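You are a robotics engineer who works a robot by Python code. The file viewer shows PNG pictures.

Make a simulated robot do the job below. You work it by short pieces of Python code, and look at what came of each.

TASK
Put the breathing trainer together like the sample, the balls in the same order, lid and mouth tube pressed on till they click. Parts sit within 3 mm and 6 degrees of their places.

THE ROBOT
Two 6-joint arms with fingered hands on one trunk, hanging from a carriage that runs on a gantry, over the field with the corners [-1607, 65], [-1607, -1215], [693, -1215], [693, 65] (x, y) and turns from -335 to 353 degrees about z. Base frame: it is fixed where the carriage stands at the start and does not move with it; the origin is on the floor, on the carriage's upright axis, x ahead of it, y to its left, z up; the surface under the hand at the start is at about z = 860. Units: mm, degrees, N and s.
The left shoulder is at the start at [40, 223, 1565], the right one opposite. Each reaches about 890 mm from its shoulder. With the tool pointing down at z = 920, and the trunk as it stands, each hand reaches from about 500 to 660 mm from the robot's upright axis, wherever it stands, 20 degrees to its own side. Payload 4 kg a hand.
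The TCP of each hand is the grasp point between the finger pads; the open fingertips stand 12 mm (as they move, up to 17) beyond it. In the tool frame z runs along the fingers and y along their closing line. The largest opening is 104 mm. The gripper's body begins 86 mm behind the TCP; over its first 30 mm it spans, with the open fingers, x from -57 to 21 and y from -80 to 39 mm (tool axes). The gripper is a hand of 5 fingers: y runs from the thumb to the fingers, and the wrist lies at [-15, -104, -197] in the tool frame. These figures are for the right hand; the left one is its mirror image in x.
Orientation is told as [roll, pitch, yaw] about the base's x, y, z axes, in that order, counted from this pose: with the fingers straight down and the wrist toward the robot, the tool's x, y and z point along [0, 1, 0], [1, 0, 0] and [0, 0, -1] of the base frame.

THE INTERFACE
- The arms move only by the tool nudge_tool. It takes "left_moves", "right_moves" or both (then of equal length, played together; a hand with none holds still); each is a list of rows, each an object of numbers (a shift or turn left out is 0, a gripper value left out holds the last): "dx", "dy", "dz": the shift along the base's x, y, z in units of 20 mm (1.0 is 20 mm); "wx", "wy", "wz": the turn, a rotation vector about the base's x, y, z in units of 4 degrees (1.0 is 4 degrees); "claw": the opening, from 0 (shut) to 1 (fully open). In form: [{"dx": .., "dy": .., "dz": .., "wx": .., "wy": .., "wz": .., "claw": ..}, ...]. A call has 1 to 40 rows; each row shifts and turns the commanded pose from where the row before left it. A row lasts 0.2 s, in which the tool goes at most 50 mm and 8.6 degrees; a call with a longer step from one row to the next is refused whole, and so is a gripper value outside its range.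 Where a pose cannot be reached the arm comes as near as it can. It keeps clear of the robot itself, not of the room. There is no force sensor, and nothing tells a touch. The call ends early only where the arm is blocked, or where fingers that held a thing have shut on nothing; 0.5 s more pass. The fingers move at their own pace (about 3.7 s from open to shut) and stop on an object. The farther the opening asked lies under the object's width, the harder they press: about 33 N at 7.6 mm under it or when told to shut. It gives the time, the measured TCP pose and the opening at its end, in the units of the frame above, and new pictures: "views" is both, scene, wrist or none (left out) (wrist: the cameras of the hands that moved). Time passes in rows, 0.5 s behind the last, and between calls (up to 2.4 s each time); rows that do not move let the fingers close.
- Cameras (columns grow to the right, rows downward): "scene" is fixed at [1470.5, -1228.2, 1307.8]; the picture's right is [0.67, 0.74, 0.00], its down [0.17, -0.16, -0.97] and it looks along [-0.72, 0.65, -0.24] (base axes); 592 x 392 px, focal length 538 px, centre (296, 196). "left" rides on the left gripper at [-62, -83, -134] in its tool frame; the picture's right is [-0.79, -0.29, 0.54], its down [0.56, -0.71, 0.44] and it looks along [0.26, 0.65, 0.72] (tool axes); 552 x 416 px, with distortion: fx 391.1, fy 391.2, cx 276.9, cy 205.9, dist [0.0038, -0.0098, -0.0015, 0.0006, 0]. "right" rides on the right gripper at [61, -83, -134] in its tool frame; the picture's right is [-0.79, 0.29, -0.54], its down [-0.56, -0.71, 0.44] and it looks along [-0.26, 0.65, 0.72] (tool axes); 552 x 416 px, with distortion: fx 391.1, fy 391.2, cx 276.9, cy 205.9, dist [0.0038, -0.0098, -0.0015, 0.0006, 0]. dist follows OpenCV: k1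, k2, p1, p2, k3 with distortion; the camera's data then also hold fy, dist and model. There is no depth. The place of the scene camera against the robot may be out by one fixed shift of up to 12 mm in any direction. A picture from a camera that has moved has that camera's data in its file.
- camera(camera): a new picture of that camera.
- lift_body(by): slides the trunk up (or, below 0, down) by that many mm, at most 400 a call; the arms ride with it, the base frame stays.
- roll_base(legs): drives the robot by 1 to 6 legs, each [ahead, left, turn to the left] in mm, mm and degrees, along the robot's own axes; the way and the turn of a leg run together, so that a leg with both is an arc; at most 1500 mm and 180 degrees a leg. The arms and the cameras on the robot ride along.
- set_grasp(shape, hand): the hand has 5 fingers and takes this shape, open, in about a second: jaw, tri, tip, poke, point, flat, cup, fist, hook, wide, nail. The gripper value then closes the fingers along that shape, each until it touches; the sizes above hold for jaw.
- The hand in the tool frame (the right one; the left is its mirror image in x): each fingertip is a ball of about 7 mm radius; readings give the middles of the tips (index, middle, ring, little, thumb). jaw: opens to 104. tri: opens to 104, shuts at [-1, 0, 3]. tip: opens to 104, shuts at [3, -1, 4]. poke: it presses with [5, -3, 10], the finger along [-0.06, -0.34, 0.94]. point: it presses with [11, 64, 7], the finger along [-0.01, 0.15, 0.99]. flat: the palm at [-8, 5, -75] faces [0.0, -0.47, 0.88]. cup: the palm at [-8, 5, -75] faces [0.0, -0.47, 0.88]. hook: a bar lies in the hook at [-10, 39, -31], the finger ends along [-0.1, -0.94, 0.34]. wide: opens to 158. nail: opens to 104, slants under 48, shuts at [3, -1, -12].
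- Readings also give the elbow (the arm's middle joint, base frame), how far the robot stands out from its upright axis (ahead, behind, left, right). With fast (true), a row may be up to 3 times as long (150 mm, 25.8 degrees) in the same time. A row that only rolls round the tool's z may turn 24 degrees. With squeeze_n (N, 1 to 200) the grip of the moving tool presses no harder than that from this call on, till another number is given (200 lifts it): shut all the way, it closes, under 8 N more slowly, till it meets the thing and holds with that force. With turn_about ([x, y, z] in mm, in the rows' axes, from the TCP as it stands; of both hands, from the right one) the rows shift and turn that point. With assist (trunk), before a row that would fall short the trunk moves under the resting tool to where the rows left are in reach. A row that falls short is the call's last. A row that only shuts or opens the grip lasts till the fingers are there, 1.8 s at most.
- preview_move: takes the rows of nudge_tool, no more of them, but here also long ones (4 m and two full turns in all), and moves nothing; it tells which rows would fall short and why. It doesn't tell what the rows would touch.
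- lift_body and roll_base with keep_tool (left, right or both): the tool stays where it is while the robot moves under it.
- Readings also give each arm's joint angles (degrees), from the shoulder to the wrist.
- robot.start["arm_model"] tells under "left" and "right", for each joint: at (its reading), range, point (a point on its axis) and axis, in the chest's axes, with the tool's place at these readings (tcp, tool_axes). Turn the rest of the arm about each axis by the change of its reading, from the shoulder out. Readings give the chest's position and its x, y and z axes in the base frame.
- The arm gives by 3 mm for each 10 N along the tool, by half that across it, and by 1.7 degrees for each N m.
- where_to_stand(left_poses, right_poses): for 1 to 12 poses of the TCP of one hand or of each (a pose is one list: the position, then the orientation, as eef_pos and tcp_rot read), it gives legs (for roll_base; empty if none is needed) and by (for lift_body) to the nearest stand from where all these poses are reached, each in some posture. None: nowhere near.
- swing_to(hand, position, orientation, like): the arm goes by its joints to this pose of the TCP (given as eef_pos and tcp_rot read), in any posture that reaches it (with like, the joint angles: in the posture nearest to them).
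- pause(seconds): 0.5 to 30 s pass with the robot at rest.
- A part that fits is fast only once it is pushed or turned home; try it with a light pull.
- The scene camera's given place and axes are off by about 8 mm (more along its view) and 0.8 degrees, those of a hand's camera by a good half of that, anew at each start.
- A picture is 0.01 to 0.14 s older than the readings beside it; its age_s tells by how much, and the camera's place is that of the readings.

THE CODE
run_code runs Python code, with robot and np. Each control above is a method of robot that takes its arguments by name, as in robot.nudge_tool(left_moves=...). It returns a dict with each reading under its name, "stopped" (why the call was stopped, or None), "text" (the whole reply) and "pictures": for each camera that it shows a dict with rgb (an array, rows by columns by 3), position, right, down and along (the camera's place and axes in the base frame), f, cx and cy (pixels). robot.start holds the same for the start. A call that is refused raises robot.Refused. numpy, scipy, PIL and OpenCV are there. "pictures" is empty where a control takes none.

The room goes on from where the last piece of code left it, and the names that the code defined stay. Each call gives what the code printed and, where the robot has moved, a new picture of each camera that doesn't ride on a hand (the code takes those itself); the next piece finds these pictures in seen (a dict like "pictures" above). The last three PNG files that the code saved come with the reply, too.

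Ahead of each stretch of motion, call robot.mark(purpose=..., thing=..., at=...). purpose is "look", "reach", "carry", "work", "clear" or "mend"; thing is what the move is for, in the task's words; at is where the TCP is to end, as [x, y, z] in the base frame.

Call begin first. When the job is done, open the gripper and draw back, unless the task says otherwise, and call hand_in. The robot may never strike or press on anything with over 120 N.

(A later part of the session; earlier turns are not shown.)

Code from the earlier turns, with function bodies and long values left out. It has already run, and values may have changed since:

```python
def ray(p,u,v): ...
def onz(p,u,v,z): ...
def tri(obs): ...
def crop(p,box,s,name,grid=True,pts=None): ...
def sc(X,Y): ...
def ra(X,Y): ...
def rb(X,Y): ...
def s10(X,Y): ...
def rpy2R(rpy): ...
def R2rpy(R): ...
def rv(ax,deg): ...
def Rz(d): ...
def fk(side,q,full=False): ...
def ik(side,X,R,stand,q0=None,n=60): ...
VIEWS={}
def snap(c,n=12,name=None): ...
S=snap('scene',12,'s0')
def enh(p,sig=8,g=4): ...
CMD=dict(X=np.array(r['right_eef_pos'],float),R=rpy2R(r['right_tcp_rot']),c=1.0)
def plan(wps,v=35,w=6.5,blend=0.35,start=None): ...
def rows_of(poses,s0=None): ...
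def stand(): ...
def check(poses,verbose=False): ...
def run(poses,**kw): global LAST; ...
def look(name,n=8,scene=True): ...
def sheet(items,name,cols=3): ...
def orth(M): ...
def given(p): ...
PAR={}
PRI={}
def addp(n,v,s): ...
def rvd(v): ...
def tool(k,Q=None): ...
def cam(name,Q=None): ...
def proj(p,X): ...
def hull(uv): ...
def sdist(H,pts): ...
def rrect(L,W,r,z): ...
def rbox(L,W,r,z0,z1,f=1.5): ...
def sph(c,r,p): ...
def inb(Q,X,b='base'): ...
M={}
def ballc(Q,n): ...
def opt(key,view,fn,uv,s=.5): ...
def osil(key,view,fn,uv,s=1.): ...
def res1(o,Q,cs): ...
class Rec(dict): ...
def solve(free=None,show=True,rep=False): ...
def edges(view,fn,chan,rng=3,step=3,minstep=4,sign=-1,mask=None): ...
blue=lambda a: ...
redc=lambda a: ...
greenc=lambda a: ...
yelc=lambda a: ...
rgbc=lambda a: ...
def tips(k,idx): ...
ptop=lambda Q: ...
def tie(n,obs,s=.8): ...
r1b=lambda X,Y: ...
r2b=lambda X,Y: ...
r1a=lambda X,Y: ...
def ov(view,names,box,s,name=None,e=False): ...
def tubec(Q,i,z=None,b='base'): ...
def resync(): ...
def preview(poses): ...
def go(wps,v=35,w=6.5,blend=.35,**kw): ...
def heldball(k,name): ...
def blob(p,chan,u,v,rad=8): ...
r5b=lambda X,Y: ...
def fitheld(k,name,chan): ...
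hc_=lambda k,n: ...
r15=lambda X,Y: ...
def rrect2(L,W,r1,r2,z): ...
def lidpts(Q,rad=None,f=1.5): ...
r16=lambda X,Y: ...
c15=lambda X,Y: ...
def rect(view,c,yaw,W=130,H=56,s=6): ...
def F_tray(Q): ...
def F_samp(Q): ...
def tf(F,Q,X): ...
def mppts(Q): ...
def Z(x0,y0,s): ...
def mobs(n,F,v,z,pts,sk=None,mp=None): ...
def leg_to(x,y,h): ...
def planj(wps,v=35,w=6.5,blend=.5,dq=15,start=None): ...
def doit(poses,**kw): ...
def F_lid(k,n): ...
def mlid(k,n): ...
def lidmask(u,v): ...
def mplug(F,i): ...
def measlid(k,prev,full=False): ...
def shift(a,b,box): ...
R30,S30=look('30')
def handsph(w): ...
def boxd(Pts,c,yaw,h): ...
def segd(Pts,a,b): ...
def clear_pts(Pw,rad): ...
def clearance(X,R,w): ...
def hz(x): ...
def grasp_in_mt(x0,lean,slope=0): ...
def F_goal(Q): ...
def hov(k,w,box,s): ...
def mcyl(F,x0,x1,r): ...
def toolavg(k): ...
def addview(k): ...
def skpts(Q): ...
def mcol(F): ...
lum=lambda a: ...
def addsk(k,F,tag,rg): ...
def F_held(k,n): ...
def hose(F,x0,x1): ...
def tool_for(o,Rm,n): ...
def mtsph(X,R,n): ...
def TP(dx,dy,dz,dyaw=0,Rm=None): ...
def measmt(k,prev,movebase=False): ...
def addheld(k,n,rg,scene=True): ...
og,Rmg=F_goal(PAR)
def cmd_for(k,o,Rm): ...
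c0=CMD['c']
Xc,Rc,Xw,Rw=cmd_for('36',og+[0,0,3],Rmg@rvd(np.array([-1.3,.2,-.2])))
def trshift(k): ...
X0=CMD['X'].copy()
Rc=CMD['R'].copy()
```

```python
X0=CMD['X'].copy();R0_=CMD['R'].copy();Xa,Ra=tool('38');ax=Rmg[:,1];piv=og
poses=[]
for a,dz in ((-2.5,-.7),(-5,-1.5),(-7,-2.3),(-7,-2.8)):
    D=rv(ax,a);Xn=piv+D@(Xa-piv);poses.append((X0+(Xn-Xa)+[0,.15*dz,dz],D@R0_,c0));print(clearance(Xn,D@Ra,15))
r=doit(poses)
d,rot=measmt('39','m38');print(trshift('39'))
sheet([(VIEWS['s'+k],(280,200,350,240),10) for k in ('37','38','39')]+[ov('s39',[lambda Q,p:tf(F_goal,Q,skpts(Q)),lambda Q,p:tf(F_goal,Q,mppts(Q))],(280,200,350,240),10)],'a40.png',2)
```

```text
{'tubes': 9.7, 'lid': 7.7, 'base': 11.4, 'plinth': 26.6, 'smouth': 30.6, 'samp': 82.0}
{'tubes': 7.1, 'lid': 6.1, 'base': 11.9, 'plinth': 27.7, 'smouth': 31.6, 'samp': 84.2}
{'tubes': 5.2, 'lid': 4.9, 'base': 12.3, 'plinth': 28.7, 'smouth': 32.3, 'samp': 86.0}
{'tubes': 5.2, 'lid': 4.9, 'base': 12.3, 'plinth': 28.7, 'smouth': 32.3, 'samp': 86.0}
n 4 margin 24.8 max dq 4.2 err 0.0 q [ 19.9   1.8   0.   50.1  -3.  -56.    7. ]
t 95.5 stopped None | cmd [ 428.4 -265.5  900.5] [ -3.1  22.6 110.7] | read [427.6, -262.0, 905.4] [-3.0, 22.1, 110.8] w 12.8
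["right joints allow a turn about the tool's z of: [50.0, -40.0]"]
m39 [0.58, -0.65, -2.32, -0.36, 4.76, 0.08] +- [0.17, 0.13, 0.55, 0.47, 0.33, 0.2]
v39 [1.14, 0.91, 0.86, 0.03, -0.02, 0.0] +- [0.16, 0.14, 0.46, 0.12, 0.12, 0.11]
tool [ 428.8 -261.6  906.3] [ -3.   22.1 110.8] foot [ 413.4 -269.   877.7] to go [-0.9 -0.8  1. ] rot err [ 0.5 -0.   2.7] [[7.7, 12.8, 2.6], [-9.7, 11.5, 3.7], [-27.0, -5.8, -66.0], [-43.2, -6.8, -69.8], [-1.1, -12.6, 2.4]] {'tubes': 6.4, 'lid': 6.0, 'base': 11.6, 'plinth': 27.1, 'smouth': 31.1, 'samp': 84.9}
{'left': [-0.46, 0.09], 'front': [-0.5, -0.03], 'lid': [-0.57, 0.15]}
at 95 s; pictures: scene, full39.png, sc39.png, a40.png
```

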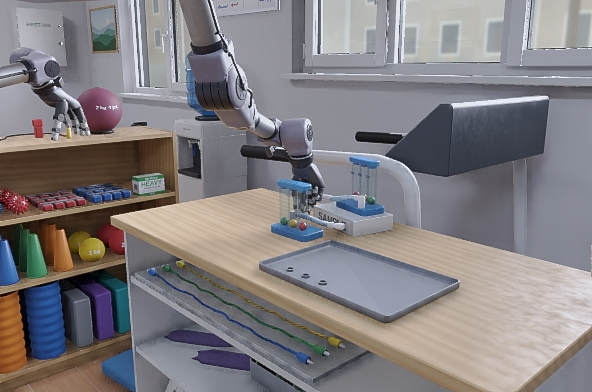

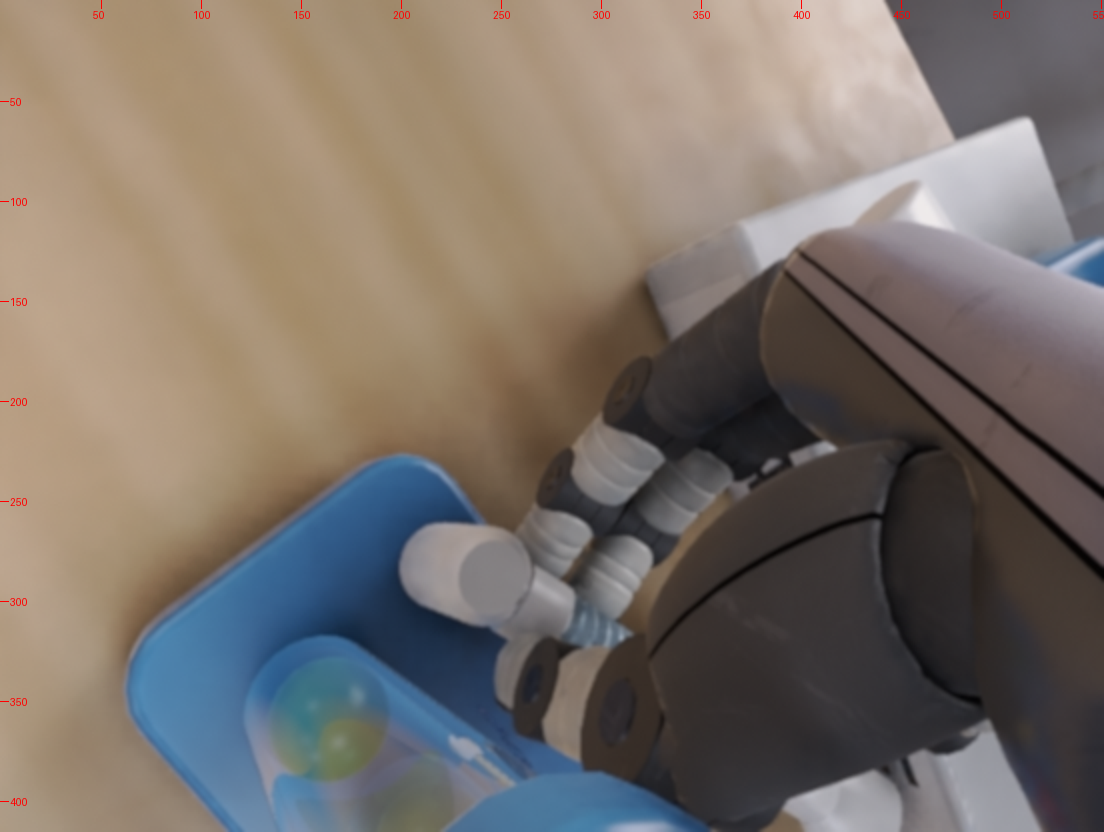

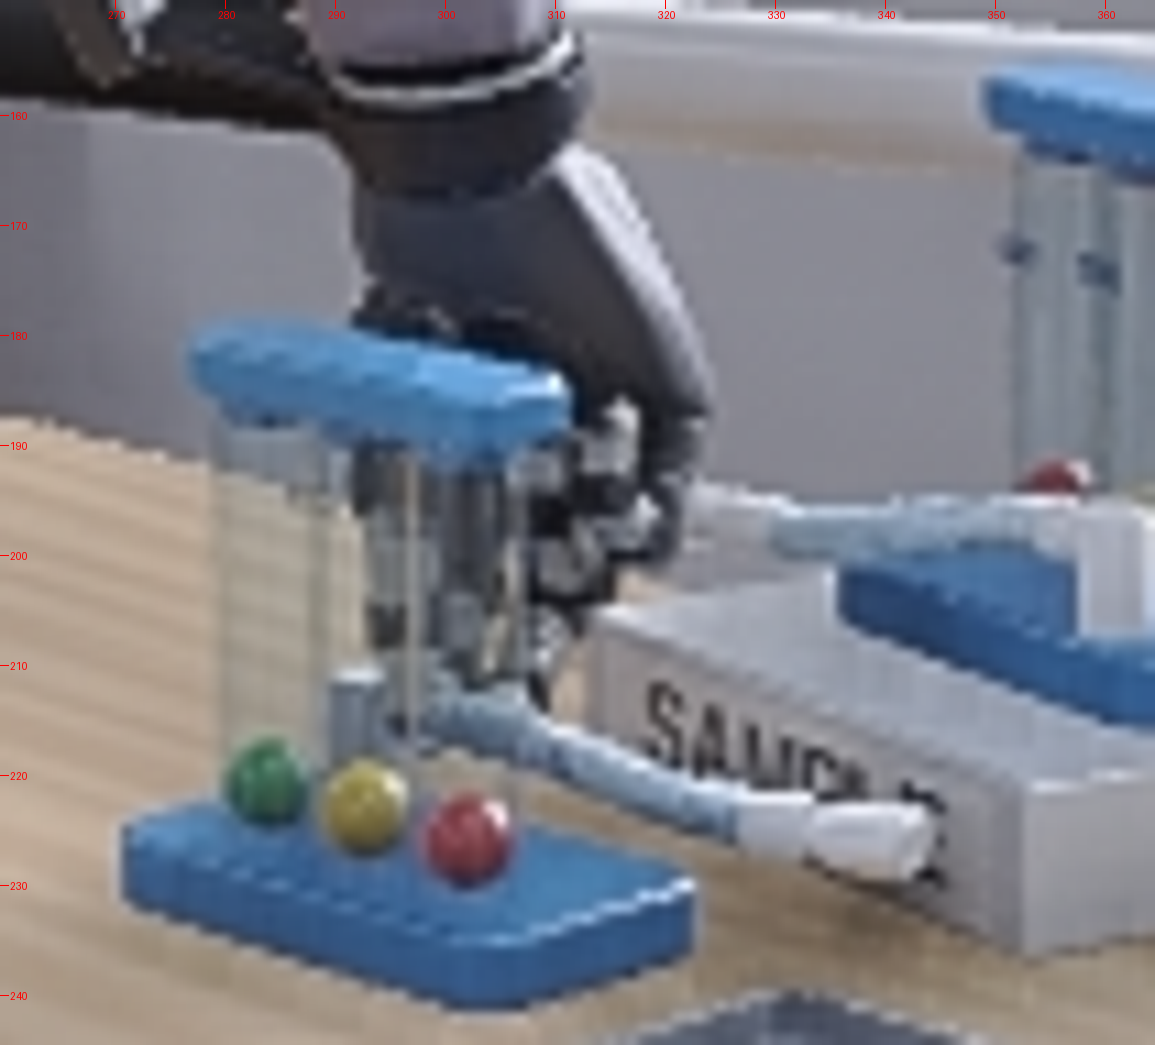

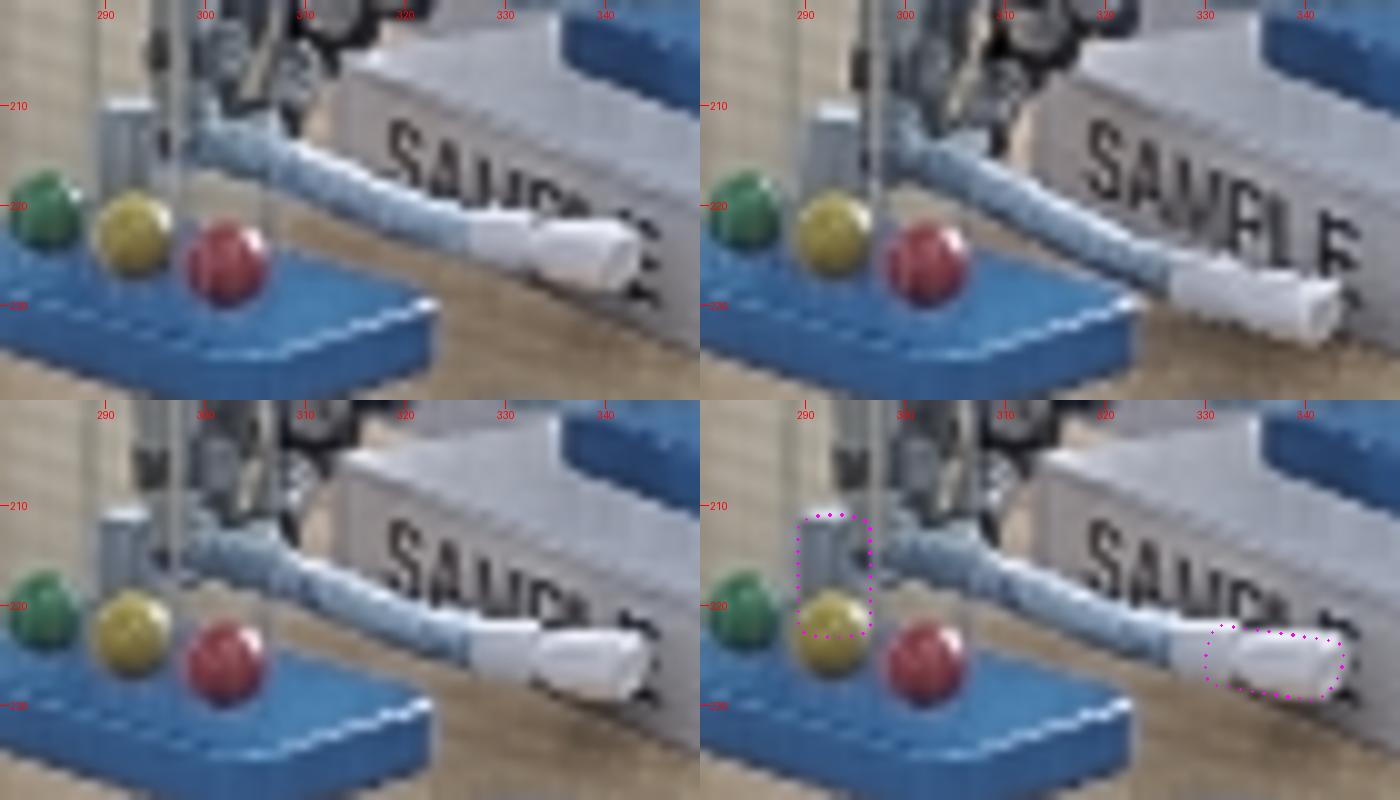

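```python
X0=CMD['X'].copy();R0_=CMD['R'].copy();Xa,Ra=tool('39')
def pp(yaw,pitch,dv):
    D=Rz(yaw)@rv(ax,pitch);return (X0+(piv+D@(Xa-piv)-Xa)+dv,D@R0_,c0)
poses=[pp(-1.5,0,[0,0,-1]),pp(-2.5,0,[0,-.2,-2.2]),pp(-2.5,0,[0,-.2,-2.2]),pp(-2.3,1,[0,1,1.5]),pp(-2,2.3,[0,2.2,5]),pp(-2,3,[0,2.4,8]),pp(-2,3,[0,2.2,10.5])]
REST=pp(-2,3,[0,2.4,5.3])
r=doit(poses)
d,rot=measmt('40','m39');print(trshift('40'))
sheet([ov('s'+k,['base2','wl'],(262,172,352,245),9) for k in ('39','40')],'a41.png',2)
```

```text
n 7 margin 24.8 max dq 2.3 err 0.3 q [ 18.8   3.3   0.   54.1   1.6 -58.5   7.2]
t 97.2 stopped None | cmd [ 430.  -263.4  910.1] [  0.2  22.5 109.9] | read [429.8, -264.5, 909.2] [0.0, 22.4, 110.0] w 12.8
["right joints allow a turn about the tool's z of: [60.0, -40.0]"]
m40 [-0.49, -0.09, -1.93, 6.39, 2.38, -0.12] +- [0.21, 0.18, 0.58, 0.58, 0.56, 0.36]
v40 [2.13, -1.11, 0.35, -0.01, -0.07, 0.03] +- [0.25, 0.17, 0.52, 0.12, 0.12, 0.12]
tool [ 431.2 -265.5  909.8] [ -0.1  22.4 110. ] foot [ 413.1 -269.9  881.7] to go [-0.6  0.1 -3. ] rot err [7.  0.4 0.7] [[6.8, 14.1, 3.3], [-9.7, 11.5, 3.7], [-27.0, -5.8, -66.0], [-43.2, -6.8, -69.8], [1.2, -11.4, 2.1]] {'tubes': 5.6, 'lid': 2.8, 'base': 15.2, 'plinth': 30.3, 'smouth': 34.8, 'samp': 86.4}
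{'left': [-1.34, -0.95], 'front': [-3.96, 0.11], 'lid': [-3.31, -0.75]}
at 97 s; pictures: scene, full40.png, sc40.png, a41.png
```

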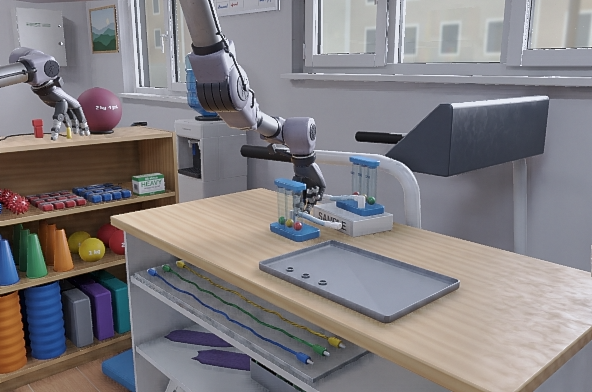

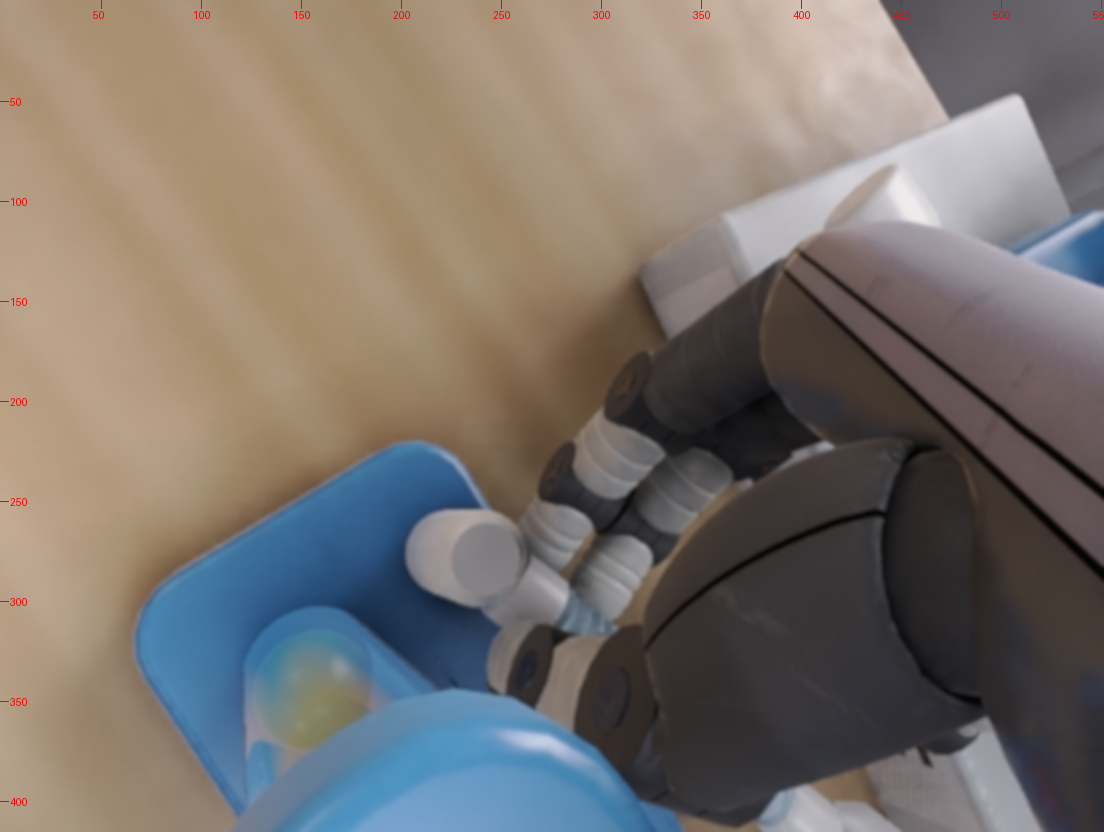

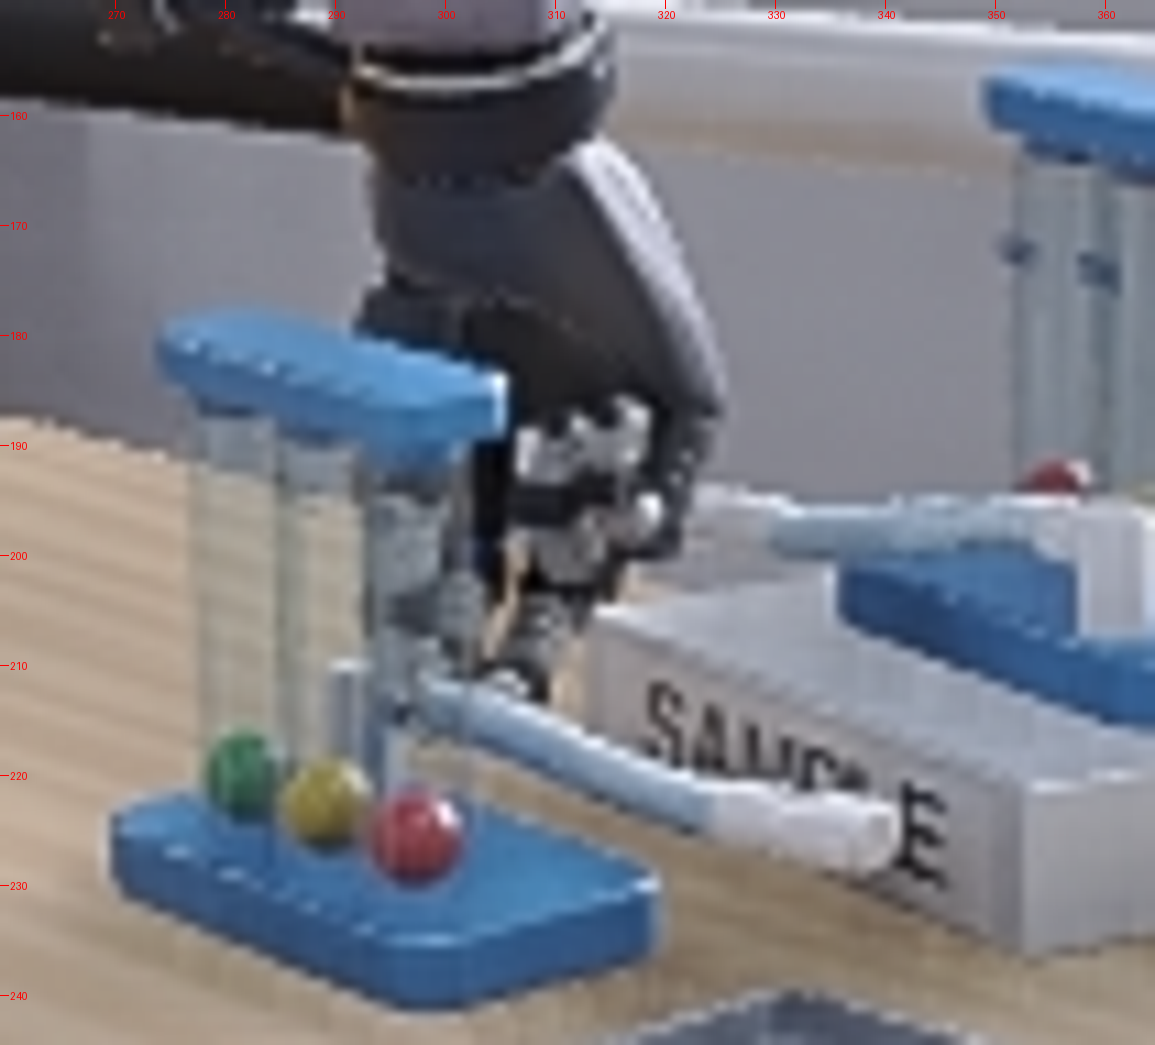

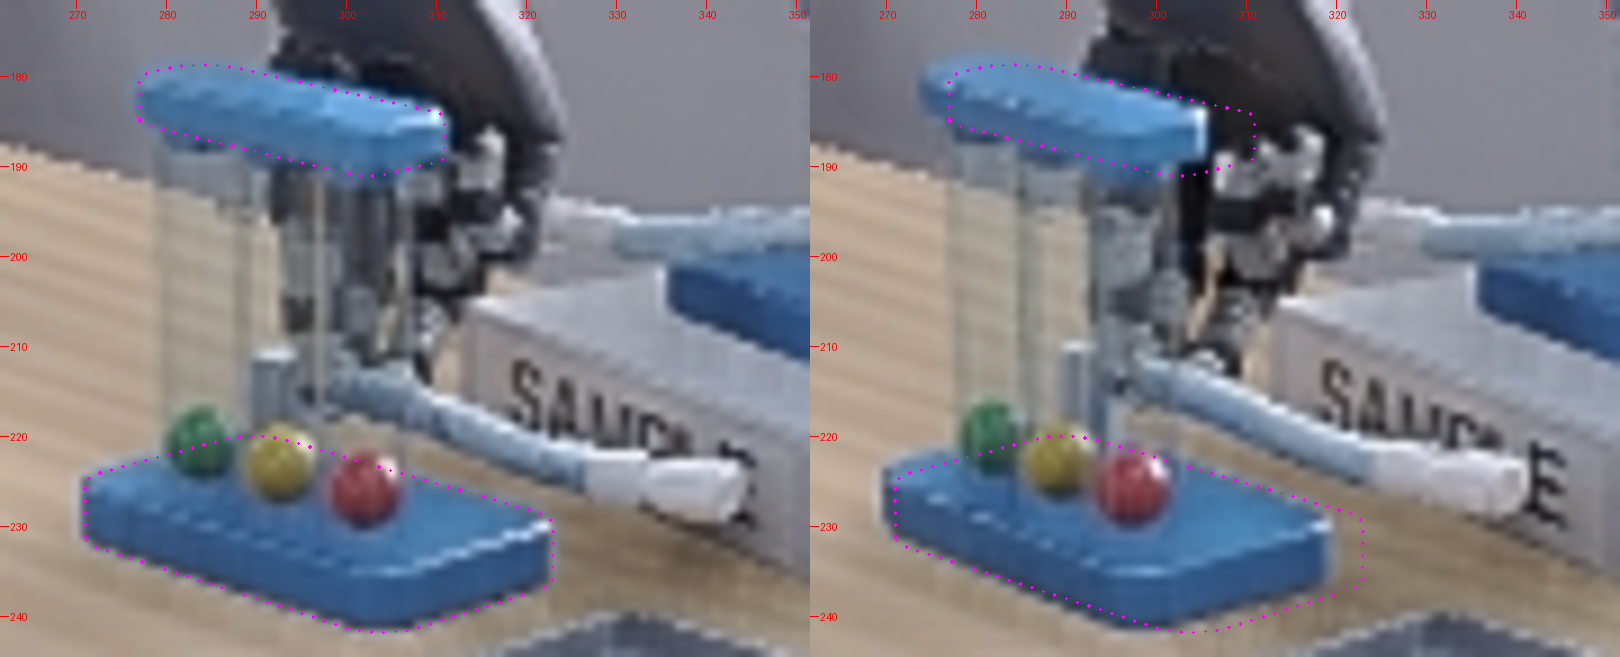

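```python
X0=CMD['X'].copy();Rc=CMD['R'].copy()
r=run([(X0+[0,.5,-1.8],Rc,c0),(X0+[0,1,-3.6],Rc,c0),(X0+[0,1.2,-4.6],Rc,c0)])
X0=CMD['X'].copy()
robot.mark(purpose='clear',thing='mouth tube',at=[470,-330,1110])
r=run([(X0,Rc,17/104),(X0,Rc,22/104)])
R41,S41=look('41');addview('41');print(tool('41')[0],r['right_fingertips'])
addp('base3',PAR['base2']+[-3,-5,-6],10)
M['base3']=lambda Q,p:inb(Q,rbox(*Q['bd'][:3],0,Q['bd'][3]),'base3')
M['wl3']=lambda Q,p:(lidpts(Q)+[0,0,.6])@Rz(Q['base3'][2]).T+tubec(Q,1,b='base3')
for rg in (12,5,2.5):
    osil('base3','r41',M['base3'],edges('r41',M['base3'],blue if rg>3 else rgbc,rg,7,15,mask=lambda u,v:u<112 or (v<300 and u<190) or v<248),1.2)
    osil('base3','s41',M['base3'],edges('s41',M['base3'],rgbc,2,2,15,mask=lambda u,v:v>226),.8)
    osil('wl3','s41',M['wl3'],edges('s41',M['wl3'],blue,2,3,14),1.)
    solve(['base3','v41'],show=rg<3)
sheet([ov('r41',['base3','wl3'],(50,200,552,416),2),ov('s41',['base3','wl3'],(262,172,352,245),9)],'a42.png',2);crop(R41,(0,0,552,416),2,'b42.png');
```

```text
t 98.3 stopped None | cmd [ 430.  -262.2  905.5] [  0.2  22.5 109.9] | read [429.7, -260.6, 906.7] [0.0, 22.6, 110.0] w 13.7
["right joints allow a turn about the tool's z of: [60.0, -40.0]"]
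t 99.7 stopped None | cmd [ 430.  -262.2  905.5] [  0.2  22.5 109.9] | read [429.2, -261.2, 906.0] [0.0, 22.6, 109.9] w 23.3
["right joints allow a turn about the tool's z of: [60.0, -40.0]"]
[ 428.8 -261.9  905.6] [[7.0, 16.6, 3.0], [-9.9, 16.6, 3.5], [-26.4, -6.8, -60.9], [-42.9, -9.2, -66.7], [0.1, -17.0, 1.9]]
base3 [447.04, -295.84, -6.32] +- [0.52, 0.48, 0.34]
v41 [0.17, 0.39, -0.11, 0.01, -0.01, 0.01] +- [0.51, 0.47, 0.44, 0.12, 0.12, 0.12]
at 100 s; pictures: scene, b42.png
```

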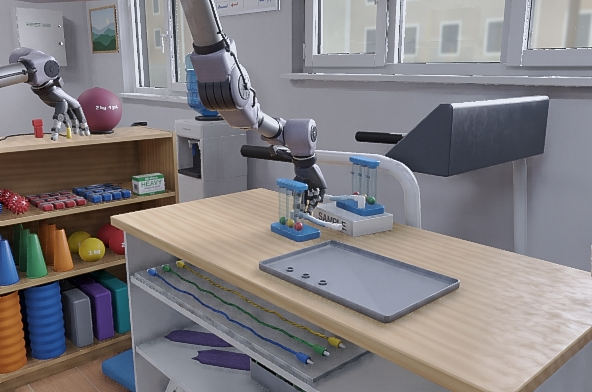

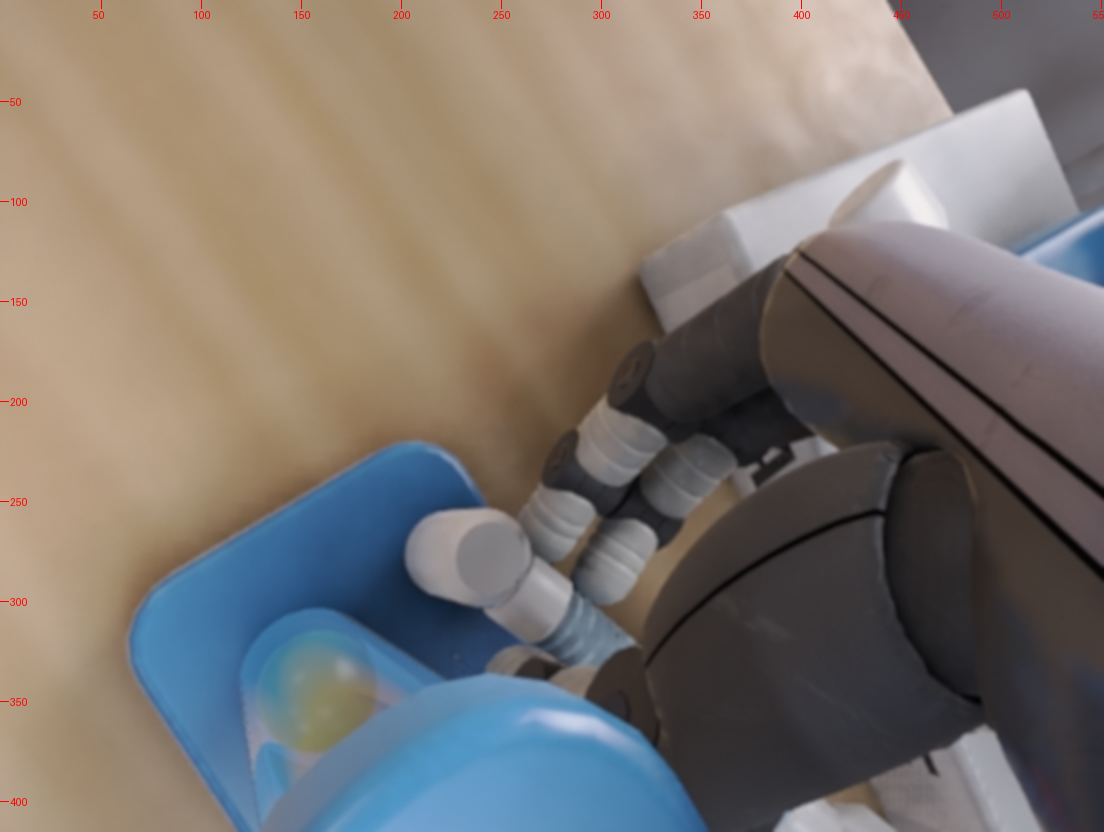

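```python
def F_fin(n):
    return lambda Q:(inb(Q,[Q['port'][0],Q['port'][1],Q['bd'][3]],'base3')+Q[n][:3],Rz(Q['base3'][2]+Q['smt'][0])@rvd(Q[n][3:]))
addp('fin',np.zeros(6),[3,3,3,5,5,8]);F=F_fin('fin')
L=[lambda Q,p:tf(F,Q,skpts(Q)),mcol(F),lambda Q,p:tf(F,Q,mppts(Q)),hose(F,20,40),hose(F,85,103)]
sheet([ov('r41',L,(190,240,330,345),6),ov('r41',L,(350,360,470,416),7),ov('s41',L+['base3','wl3'],(262,172,352,245),9),(S41,(262,172,352,245),9)],'a43.png',2)
for rg in (5,3,2.5):
    addsk('41',F,'f',rg);uj=proj(cam('s41'),tf(F,PAR,[124,0,8]))[0,0]
    osil('mpf','s41',L[2],edges('s41',L[2],lum,min(rg,3),2,10,mask=lambda u,v:u>uj),.8)
    a,b=proj(cam('r41'),tf(F,PAR,[[11,0,23.3],[17.5,0,23.3]]));t=lambda u,v:(np.array([u,v])-a)@(b-a)/((b-a)@(b-a))
    osil('colf','r41',L[1],edges('r41',L[1],rgbc,3,3,7,mask=lambda u,v:0<t(u,v)<1),1.2)
    solve(['fin'],show=rg<3)
```

```text
fin [1.05, 0.45, -1.59, 0.87, -1.3, 2.84] +- [0.31, 0.27, 1.56, 0.55, 0.65, 0.75]
at 100 s; pictures: a43.png
```

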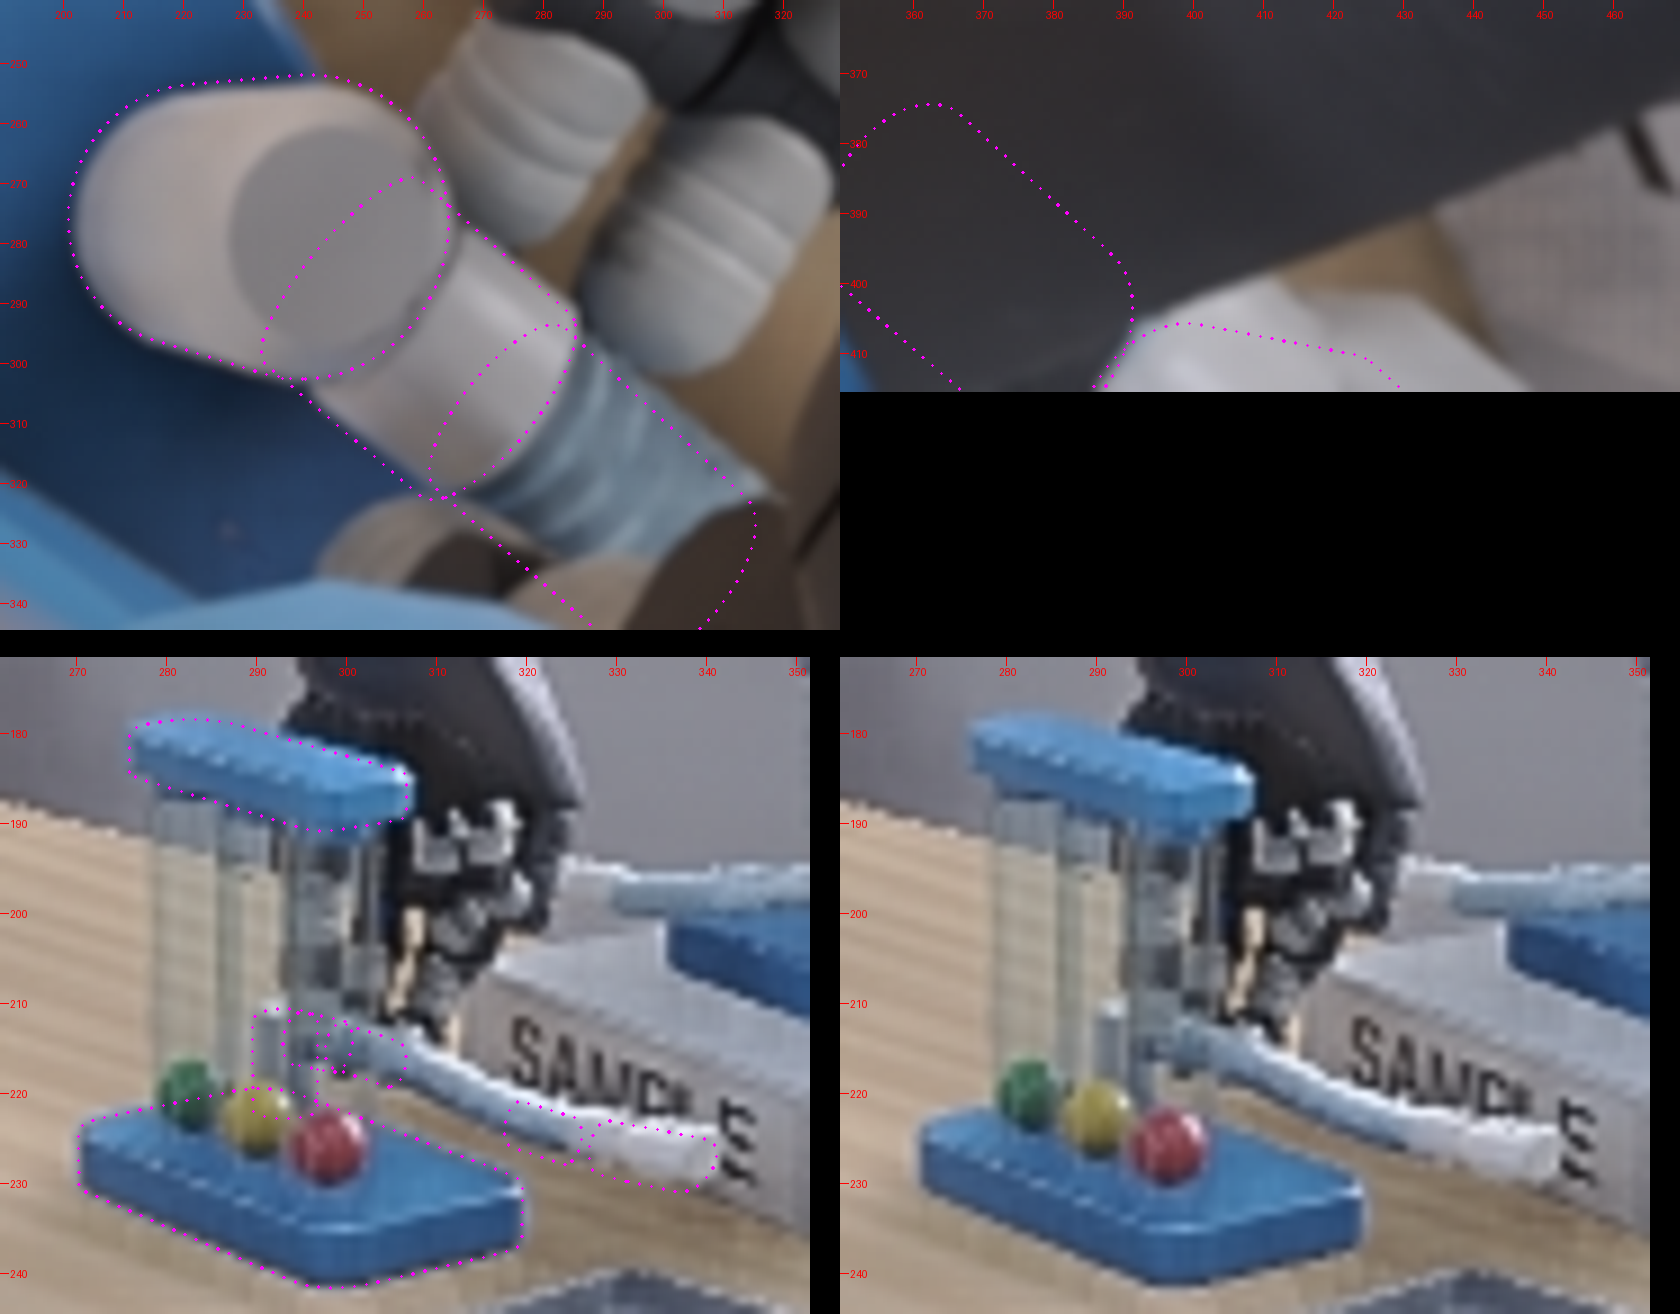

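```python
z=Z(350,360,7)
osil('mpf','r41',L[2],[z(X-840,Y) for X,Y in [(1425,303),(1460,333),(1495,362),(1525,387)]],1.)
addp('wlf',[0,0,.6],[.4,.4,.5])
M['wl3']=lambda Q,p:(lidpts(Q)+Q['wlf'])@Rz(Q['base3'][2]).T+tubec(Q,1,b='base3')
osil('wl3','r41',M['wl3'],edges('r41',M['wl3'],rgbc,8,12,12),3.)
PRI['fin']=(np.zeros(6),np.array([1,1,.7,5,5,8.]))
osil('samp','r41',M['samp'],edges('r41',M['samp'],blue,3,6,14,mask=lambda u,v:u>510 and v<125),1.5) if len(edges('r41',M['samp'],blue,3,6,14,mask=lambda u,v:u>510 and v<125)) else None
solve(['fin','base3','v41','wlf'])
def report(n):
    F=F_fin(n);Q0=dict(PAR);Q0[n]=np.zeros(6)
    for x in (0,50,68,145): dd=tf(F,PAR,[x,0,15])-tf(F,Q0,[x,0,15]);print(x,dd,round(float(np.linalg.norm(dd)),2))
report('fin')
PAR['base2_old']=PAR['base2'].copy();PRI['base2_old']=(PAR['base2'].copy(),np.ones(3))
PAR['base2']=PAR['base3'].copy()
X0=CMD['X'].copy();Rc=CMD['R'].copy();off=tool('41')[0]-X0
poses=plan([(X0+[0,12,26],None,None),(X0+[8,22,70],None,None),(X0+[30,14,135],rpy2R([0,15,105]),30)],v=25,blend=.5)
for X,R,c in poses: print(X,clearance(X+off,R,c*104))
PAR['base2']=PAR['base2_old'].copy()
ov('r41',['base3','wl3','mps']+L[:3],(0,0,552,416),3,'a44.png');
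```

```text
fin [0.75, 0.21, -0.2, 0.89, -0.82, 2.53] +- [0.26, 0.21, 0.64, 0.5, 0.4, 0.35]
base3 [447.08, -295.78, -6.34] +- [0.41, 0.45, 0.33]
v41 [0.16, 0.37, -0.15, 0.1, -0.06, 0.01] +- [0.37, 0.44, 0.4, 0.1, 0.1, 0.1]
wlf [0.17, 0.4, 0.78] +- [0.27, 0.27, 0.47]
0 [ 0.6 -0.1 -0.2] 0.63
50 [0.1 2.1 0.5] 2.14
68 [-0.1  2.8  0.8] 2.95
145 [-0.8  6.1  1.9] 6.49
[ 430.  -259.2  912. ] {'tubes': 9.8, 'lid': 7.7, 'base': 16.8, 'plinth': 23.7, 'smouth': 26.9, 'samp': 79.7}
[ 430.4 -252.3  927.9] {'tubes': 16.4, 'lid': 10.9, 'base': 34.0, 'plinth': 28.9, 'smouth': 22.5, 'samp': 72.9}
[ 433.5 -246.   950.2] {'tubes': 21.9, 'lid': 17.1, 'base': 57.3, 'plinth': 42.2, 'smouth': 24.2, 'samp': 66.0}
[ 438.2 -242.3  972.8] {'tubes': 27.3, 'lid': 20.7, 'base': 80.2, 'plinth': 58.1, 'smouth': 37.3, 'samp': 62.1}
[ 444.7 -242.7  995.1] {'tubes': 30.9, 'lid': 22.8, 'base': 102.4, 'plinth': 78.5, 'smouth': 55.8, 'samp': 65.9}
[ 452.2 -245.4 1017.3] {'tubes': 39.5, 'lid': 26.0, 'base': 124.4, 'plinth': 100.6, 'smouth': 74.7, 'samp': 78.9}
[ 457.8 -247.4 1033.7] {'tubes': 50.1, 'lid': 35.0, 'base': 140.8, 'plinth': 117.3, 'smouth': 89.0, 'samp': 81.9}
[ 460.  -248.2 1040.5] {'tubes': 55.1, 'lid': 39.8, 'base': 147.6, 'plinth': 124.2, 'smouth': 95.1, 'samp': 82.5}
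at 100 s; pictures: a44.png
```

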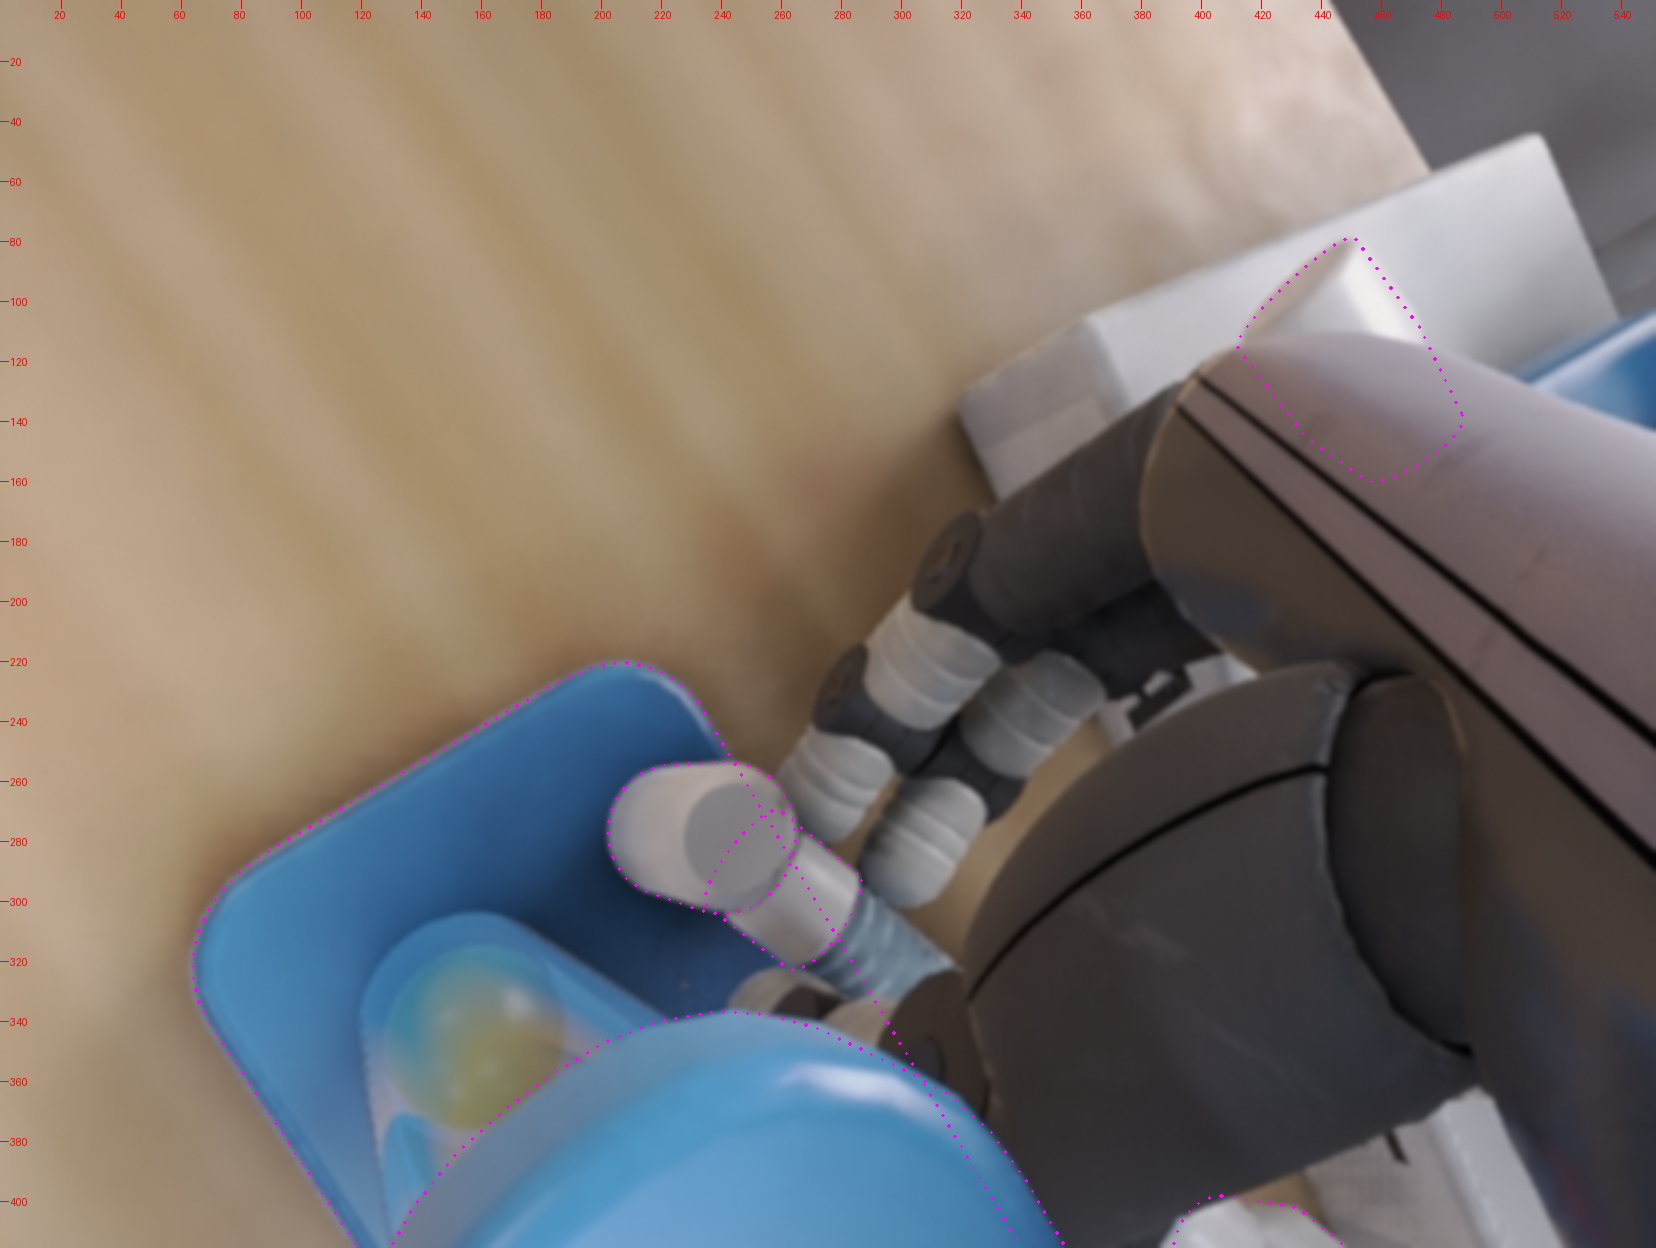

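```python
PAR['base2']=PAR['base3'].copy()
Xe=np.array([525,-275,1100.])
poses=plan([(X0+[-3,9,26],None,None),(X0+[4,21,72],None,None),(X0+[34,14,140],rpy2R([0,19,106]),32),(Xe,rpy2R([0,12,100]),55)],v=27,blend=.5)
cl=[min(clearance(X+off,R,c*104).values()) for X,R,c in poses];print(cl);assert min(cl)>5
PAR['base2']=PAR['base2_old'].copy()
robot.mark(purpose='clear',thing='mouth tube',at=Xe.tolist())
r=doit(poses)
R42,S42=look('42');addview('42')
for rg in (5,2.5):
    osil('base3','r42',M['base3'],edges('r42',M['base3'],blue,rg,5,15),1.2);osil('wl3','r42',M['wl3'],edges('r42',M['wl3'],rgbc,min(rg,4),5,12),1.3)
    osil('samp','r42',M['samp'],edges('r42',M['samp'],blue,rg,5,15),1.3)
    for key,fn in (('mpf',L[2]),('mps',M['mps']),('skf',L[0])):
        e=edges('r42',fn,rgbc,2.5,3,12)
        if len(e): osil(key,'r42',fn,e,1.5)
    solve(['fin','base3','v41','v42','wlf','samp','smt'],show=rg<3)
report('fin');print('sample moved px',shift(S,S42,(333,198,388,218)),'trainer since release',shift(S41,S42,(268,224,322,244)))
crop(R42,(0,0,552,416),3,'a45.png');crop(S42,(255,145,400,250),10,'b45.png');
```

```text
[6.9, 9.2, 15.8, 19.8, 23.1, 31.8, 46.5, 61.7, 77.7, 91.3, 95.5]
n 11 margin 26.4 max dq 7.2 err 0.1 q [ -1.4  20.3   0.  109.4  10.8 -84.   24.2]
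t 102.3 stopped None | cmd [ 525. -275. 1100.] [ -0.  12. 100.] | read [525.0, -277.4, 1098.1] [0.1, 12.0, 100.3] w 51.9
["right joints allow a turn about the tool's z of: [80.0, -110.0]"]
fin [0.7, 0.21, 0.03, 0.76, -0.69, 2.3] +- [0.21, 0.2, 0.6, 0.48, 0.36, 0.28]
base3 [447.54, -296.11, -6.1] +- [0.3, 0.27, 0.16]
v41 [0.53, 0.03, -0.07, 0.01, -0.03, 0.1] +- [0.27, 0.27, 0.38, 0.09, 0.09, 0.09]
v42 [-0.55, 0.54, 0.35, 0.16, 0.01, -0.12] +- [0.35, 0.38, 0.38, 0.08, 0.09, 0.08]
wlf [0.46, 0.92, 0.04] +- [0.22, 0.18, 0.41]
samp [508.83, -107.08, -11.5, 45.04] +- [0.12, 0.19, 0.19, 0.14]
smt [17.91, 0.35] +- [0.21, 0.22]
0 [ 0.6 -0.   0. ] 0.57
50 [0.1 1.9 0.6] 2.04
68 [-0.   2.6  0.9] 2.78
145 [-0.7  5.6  1.8] 5.98
sample moved px [-0.06, -0.03] trainer since release [0.02, -0.05]
at 102 s; pictures: scene, a45.png, b45.png
```

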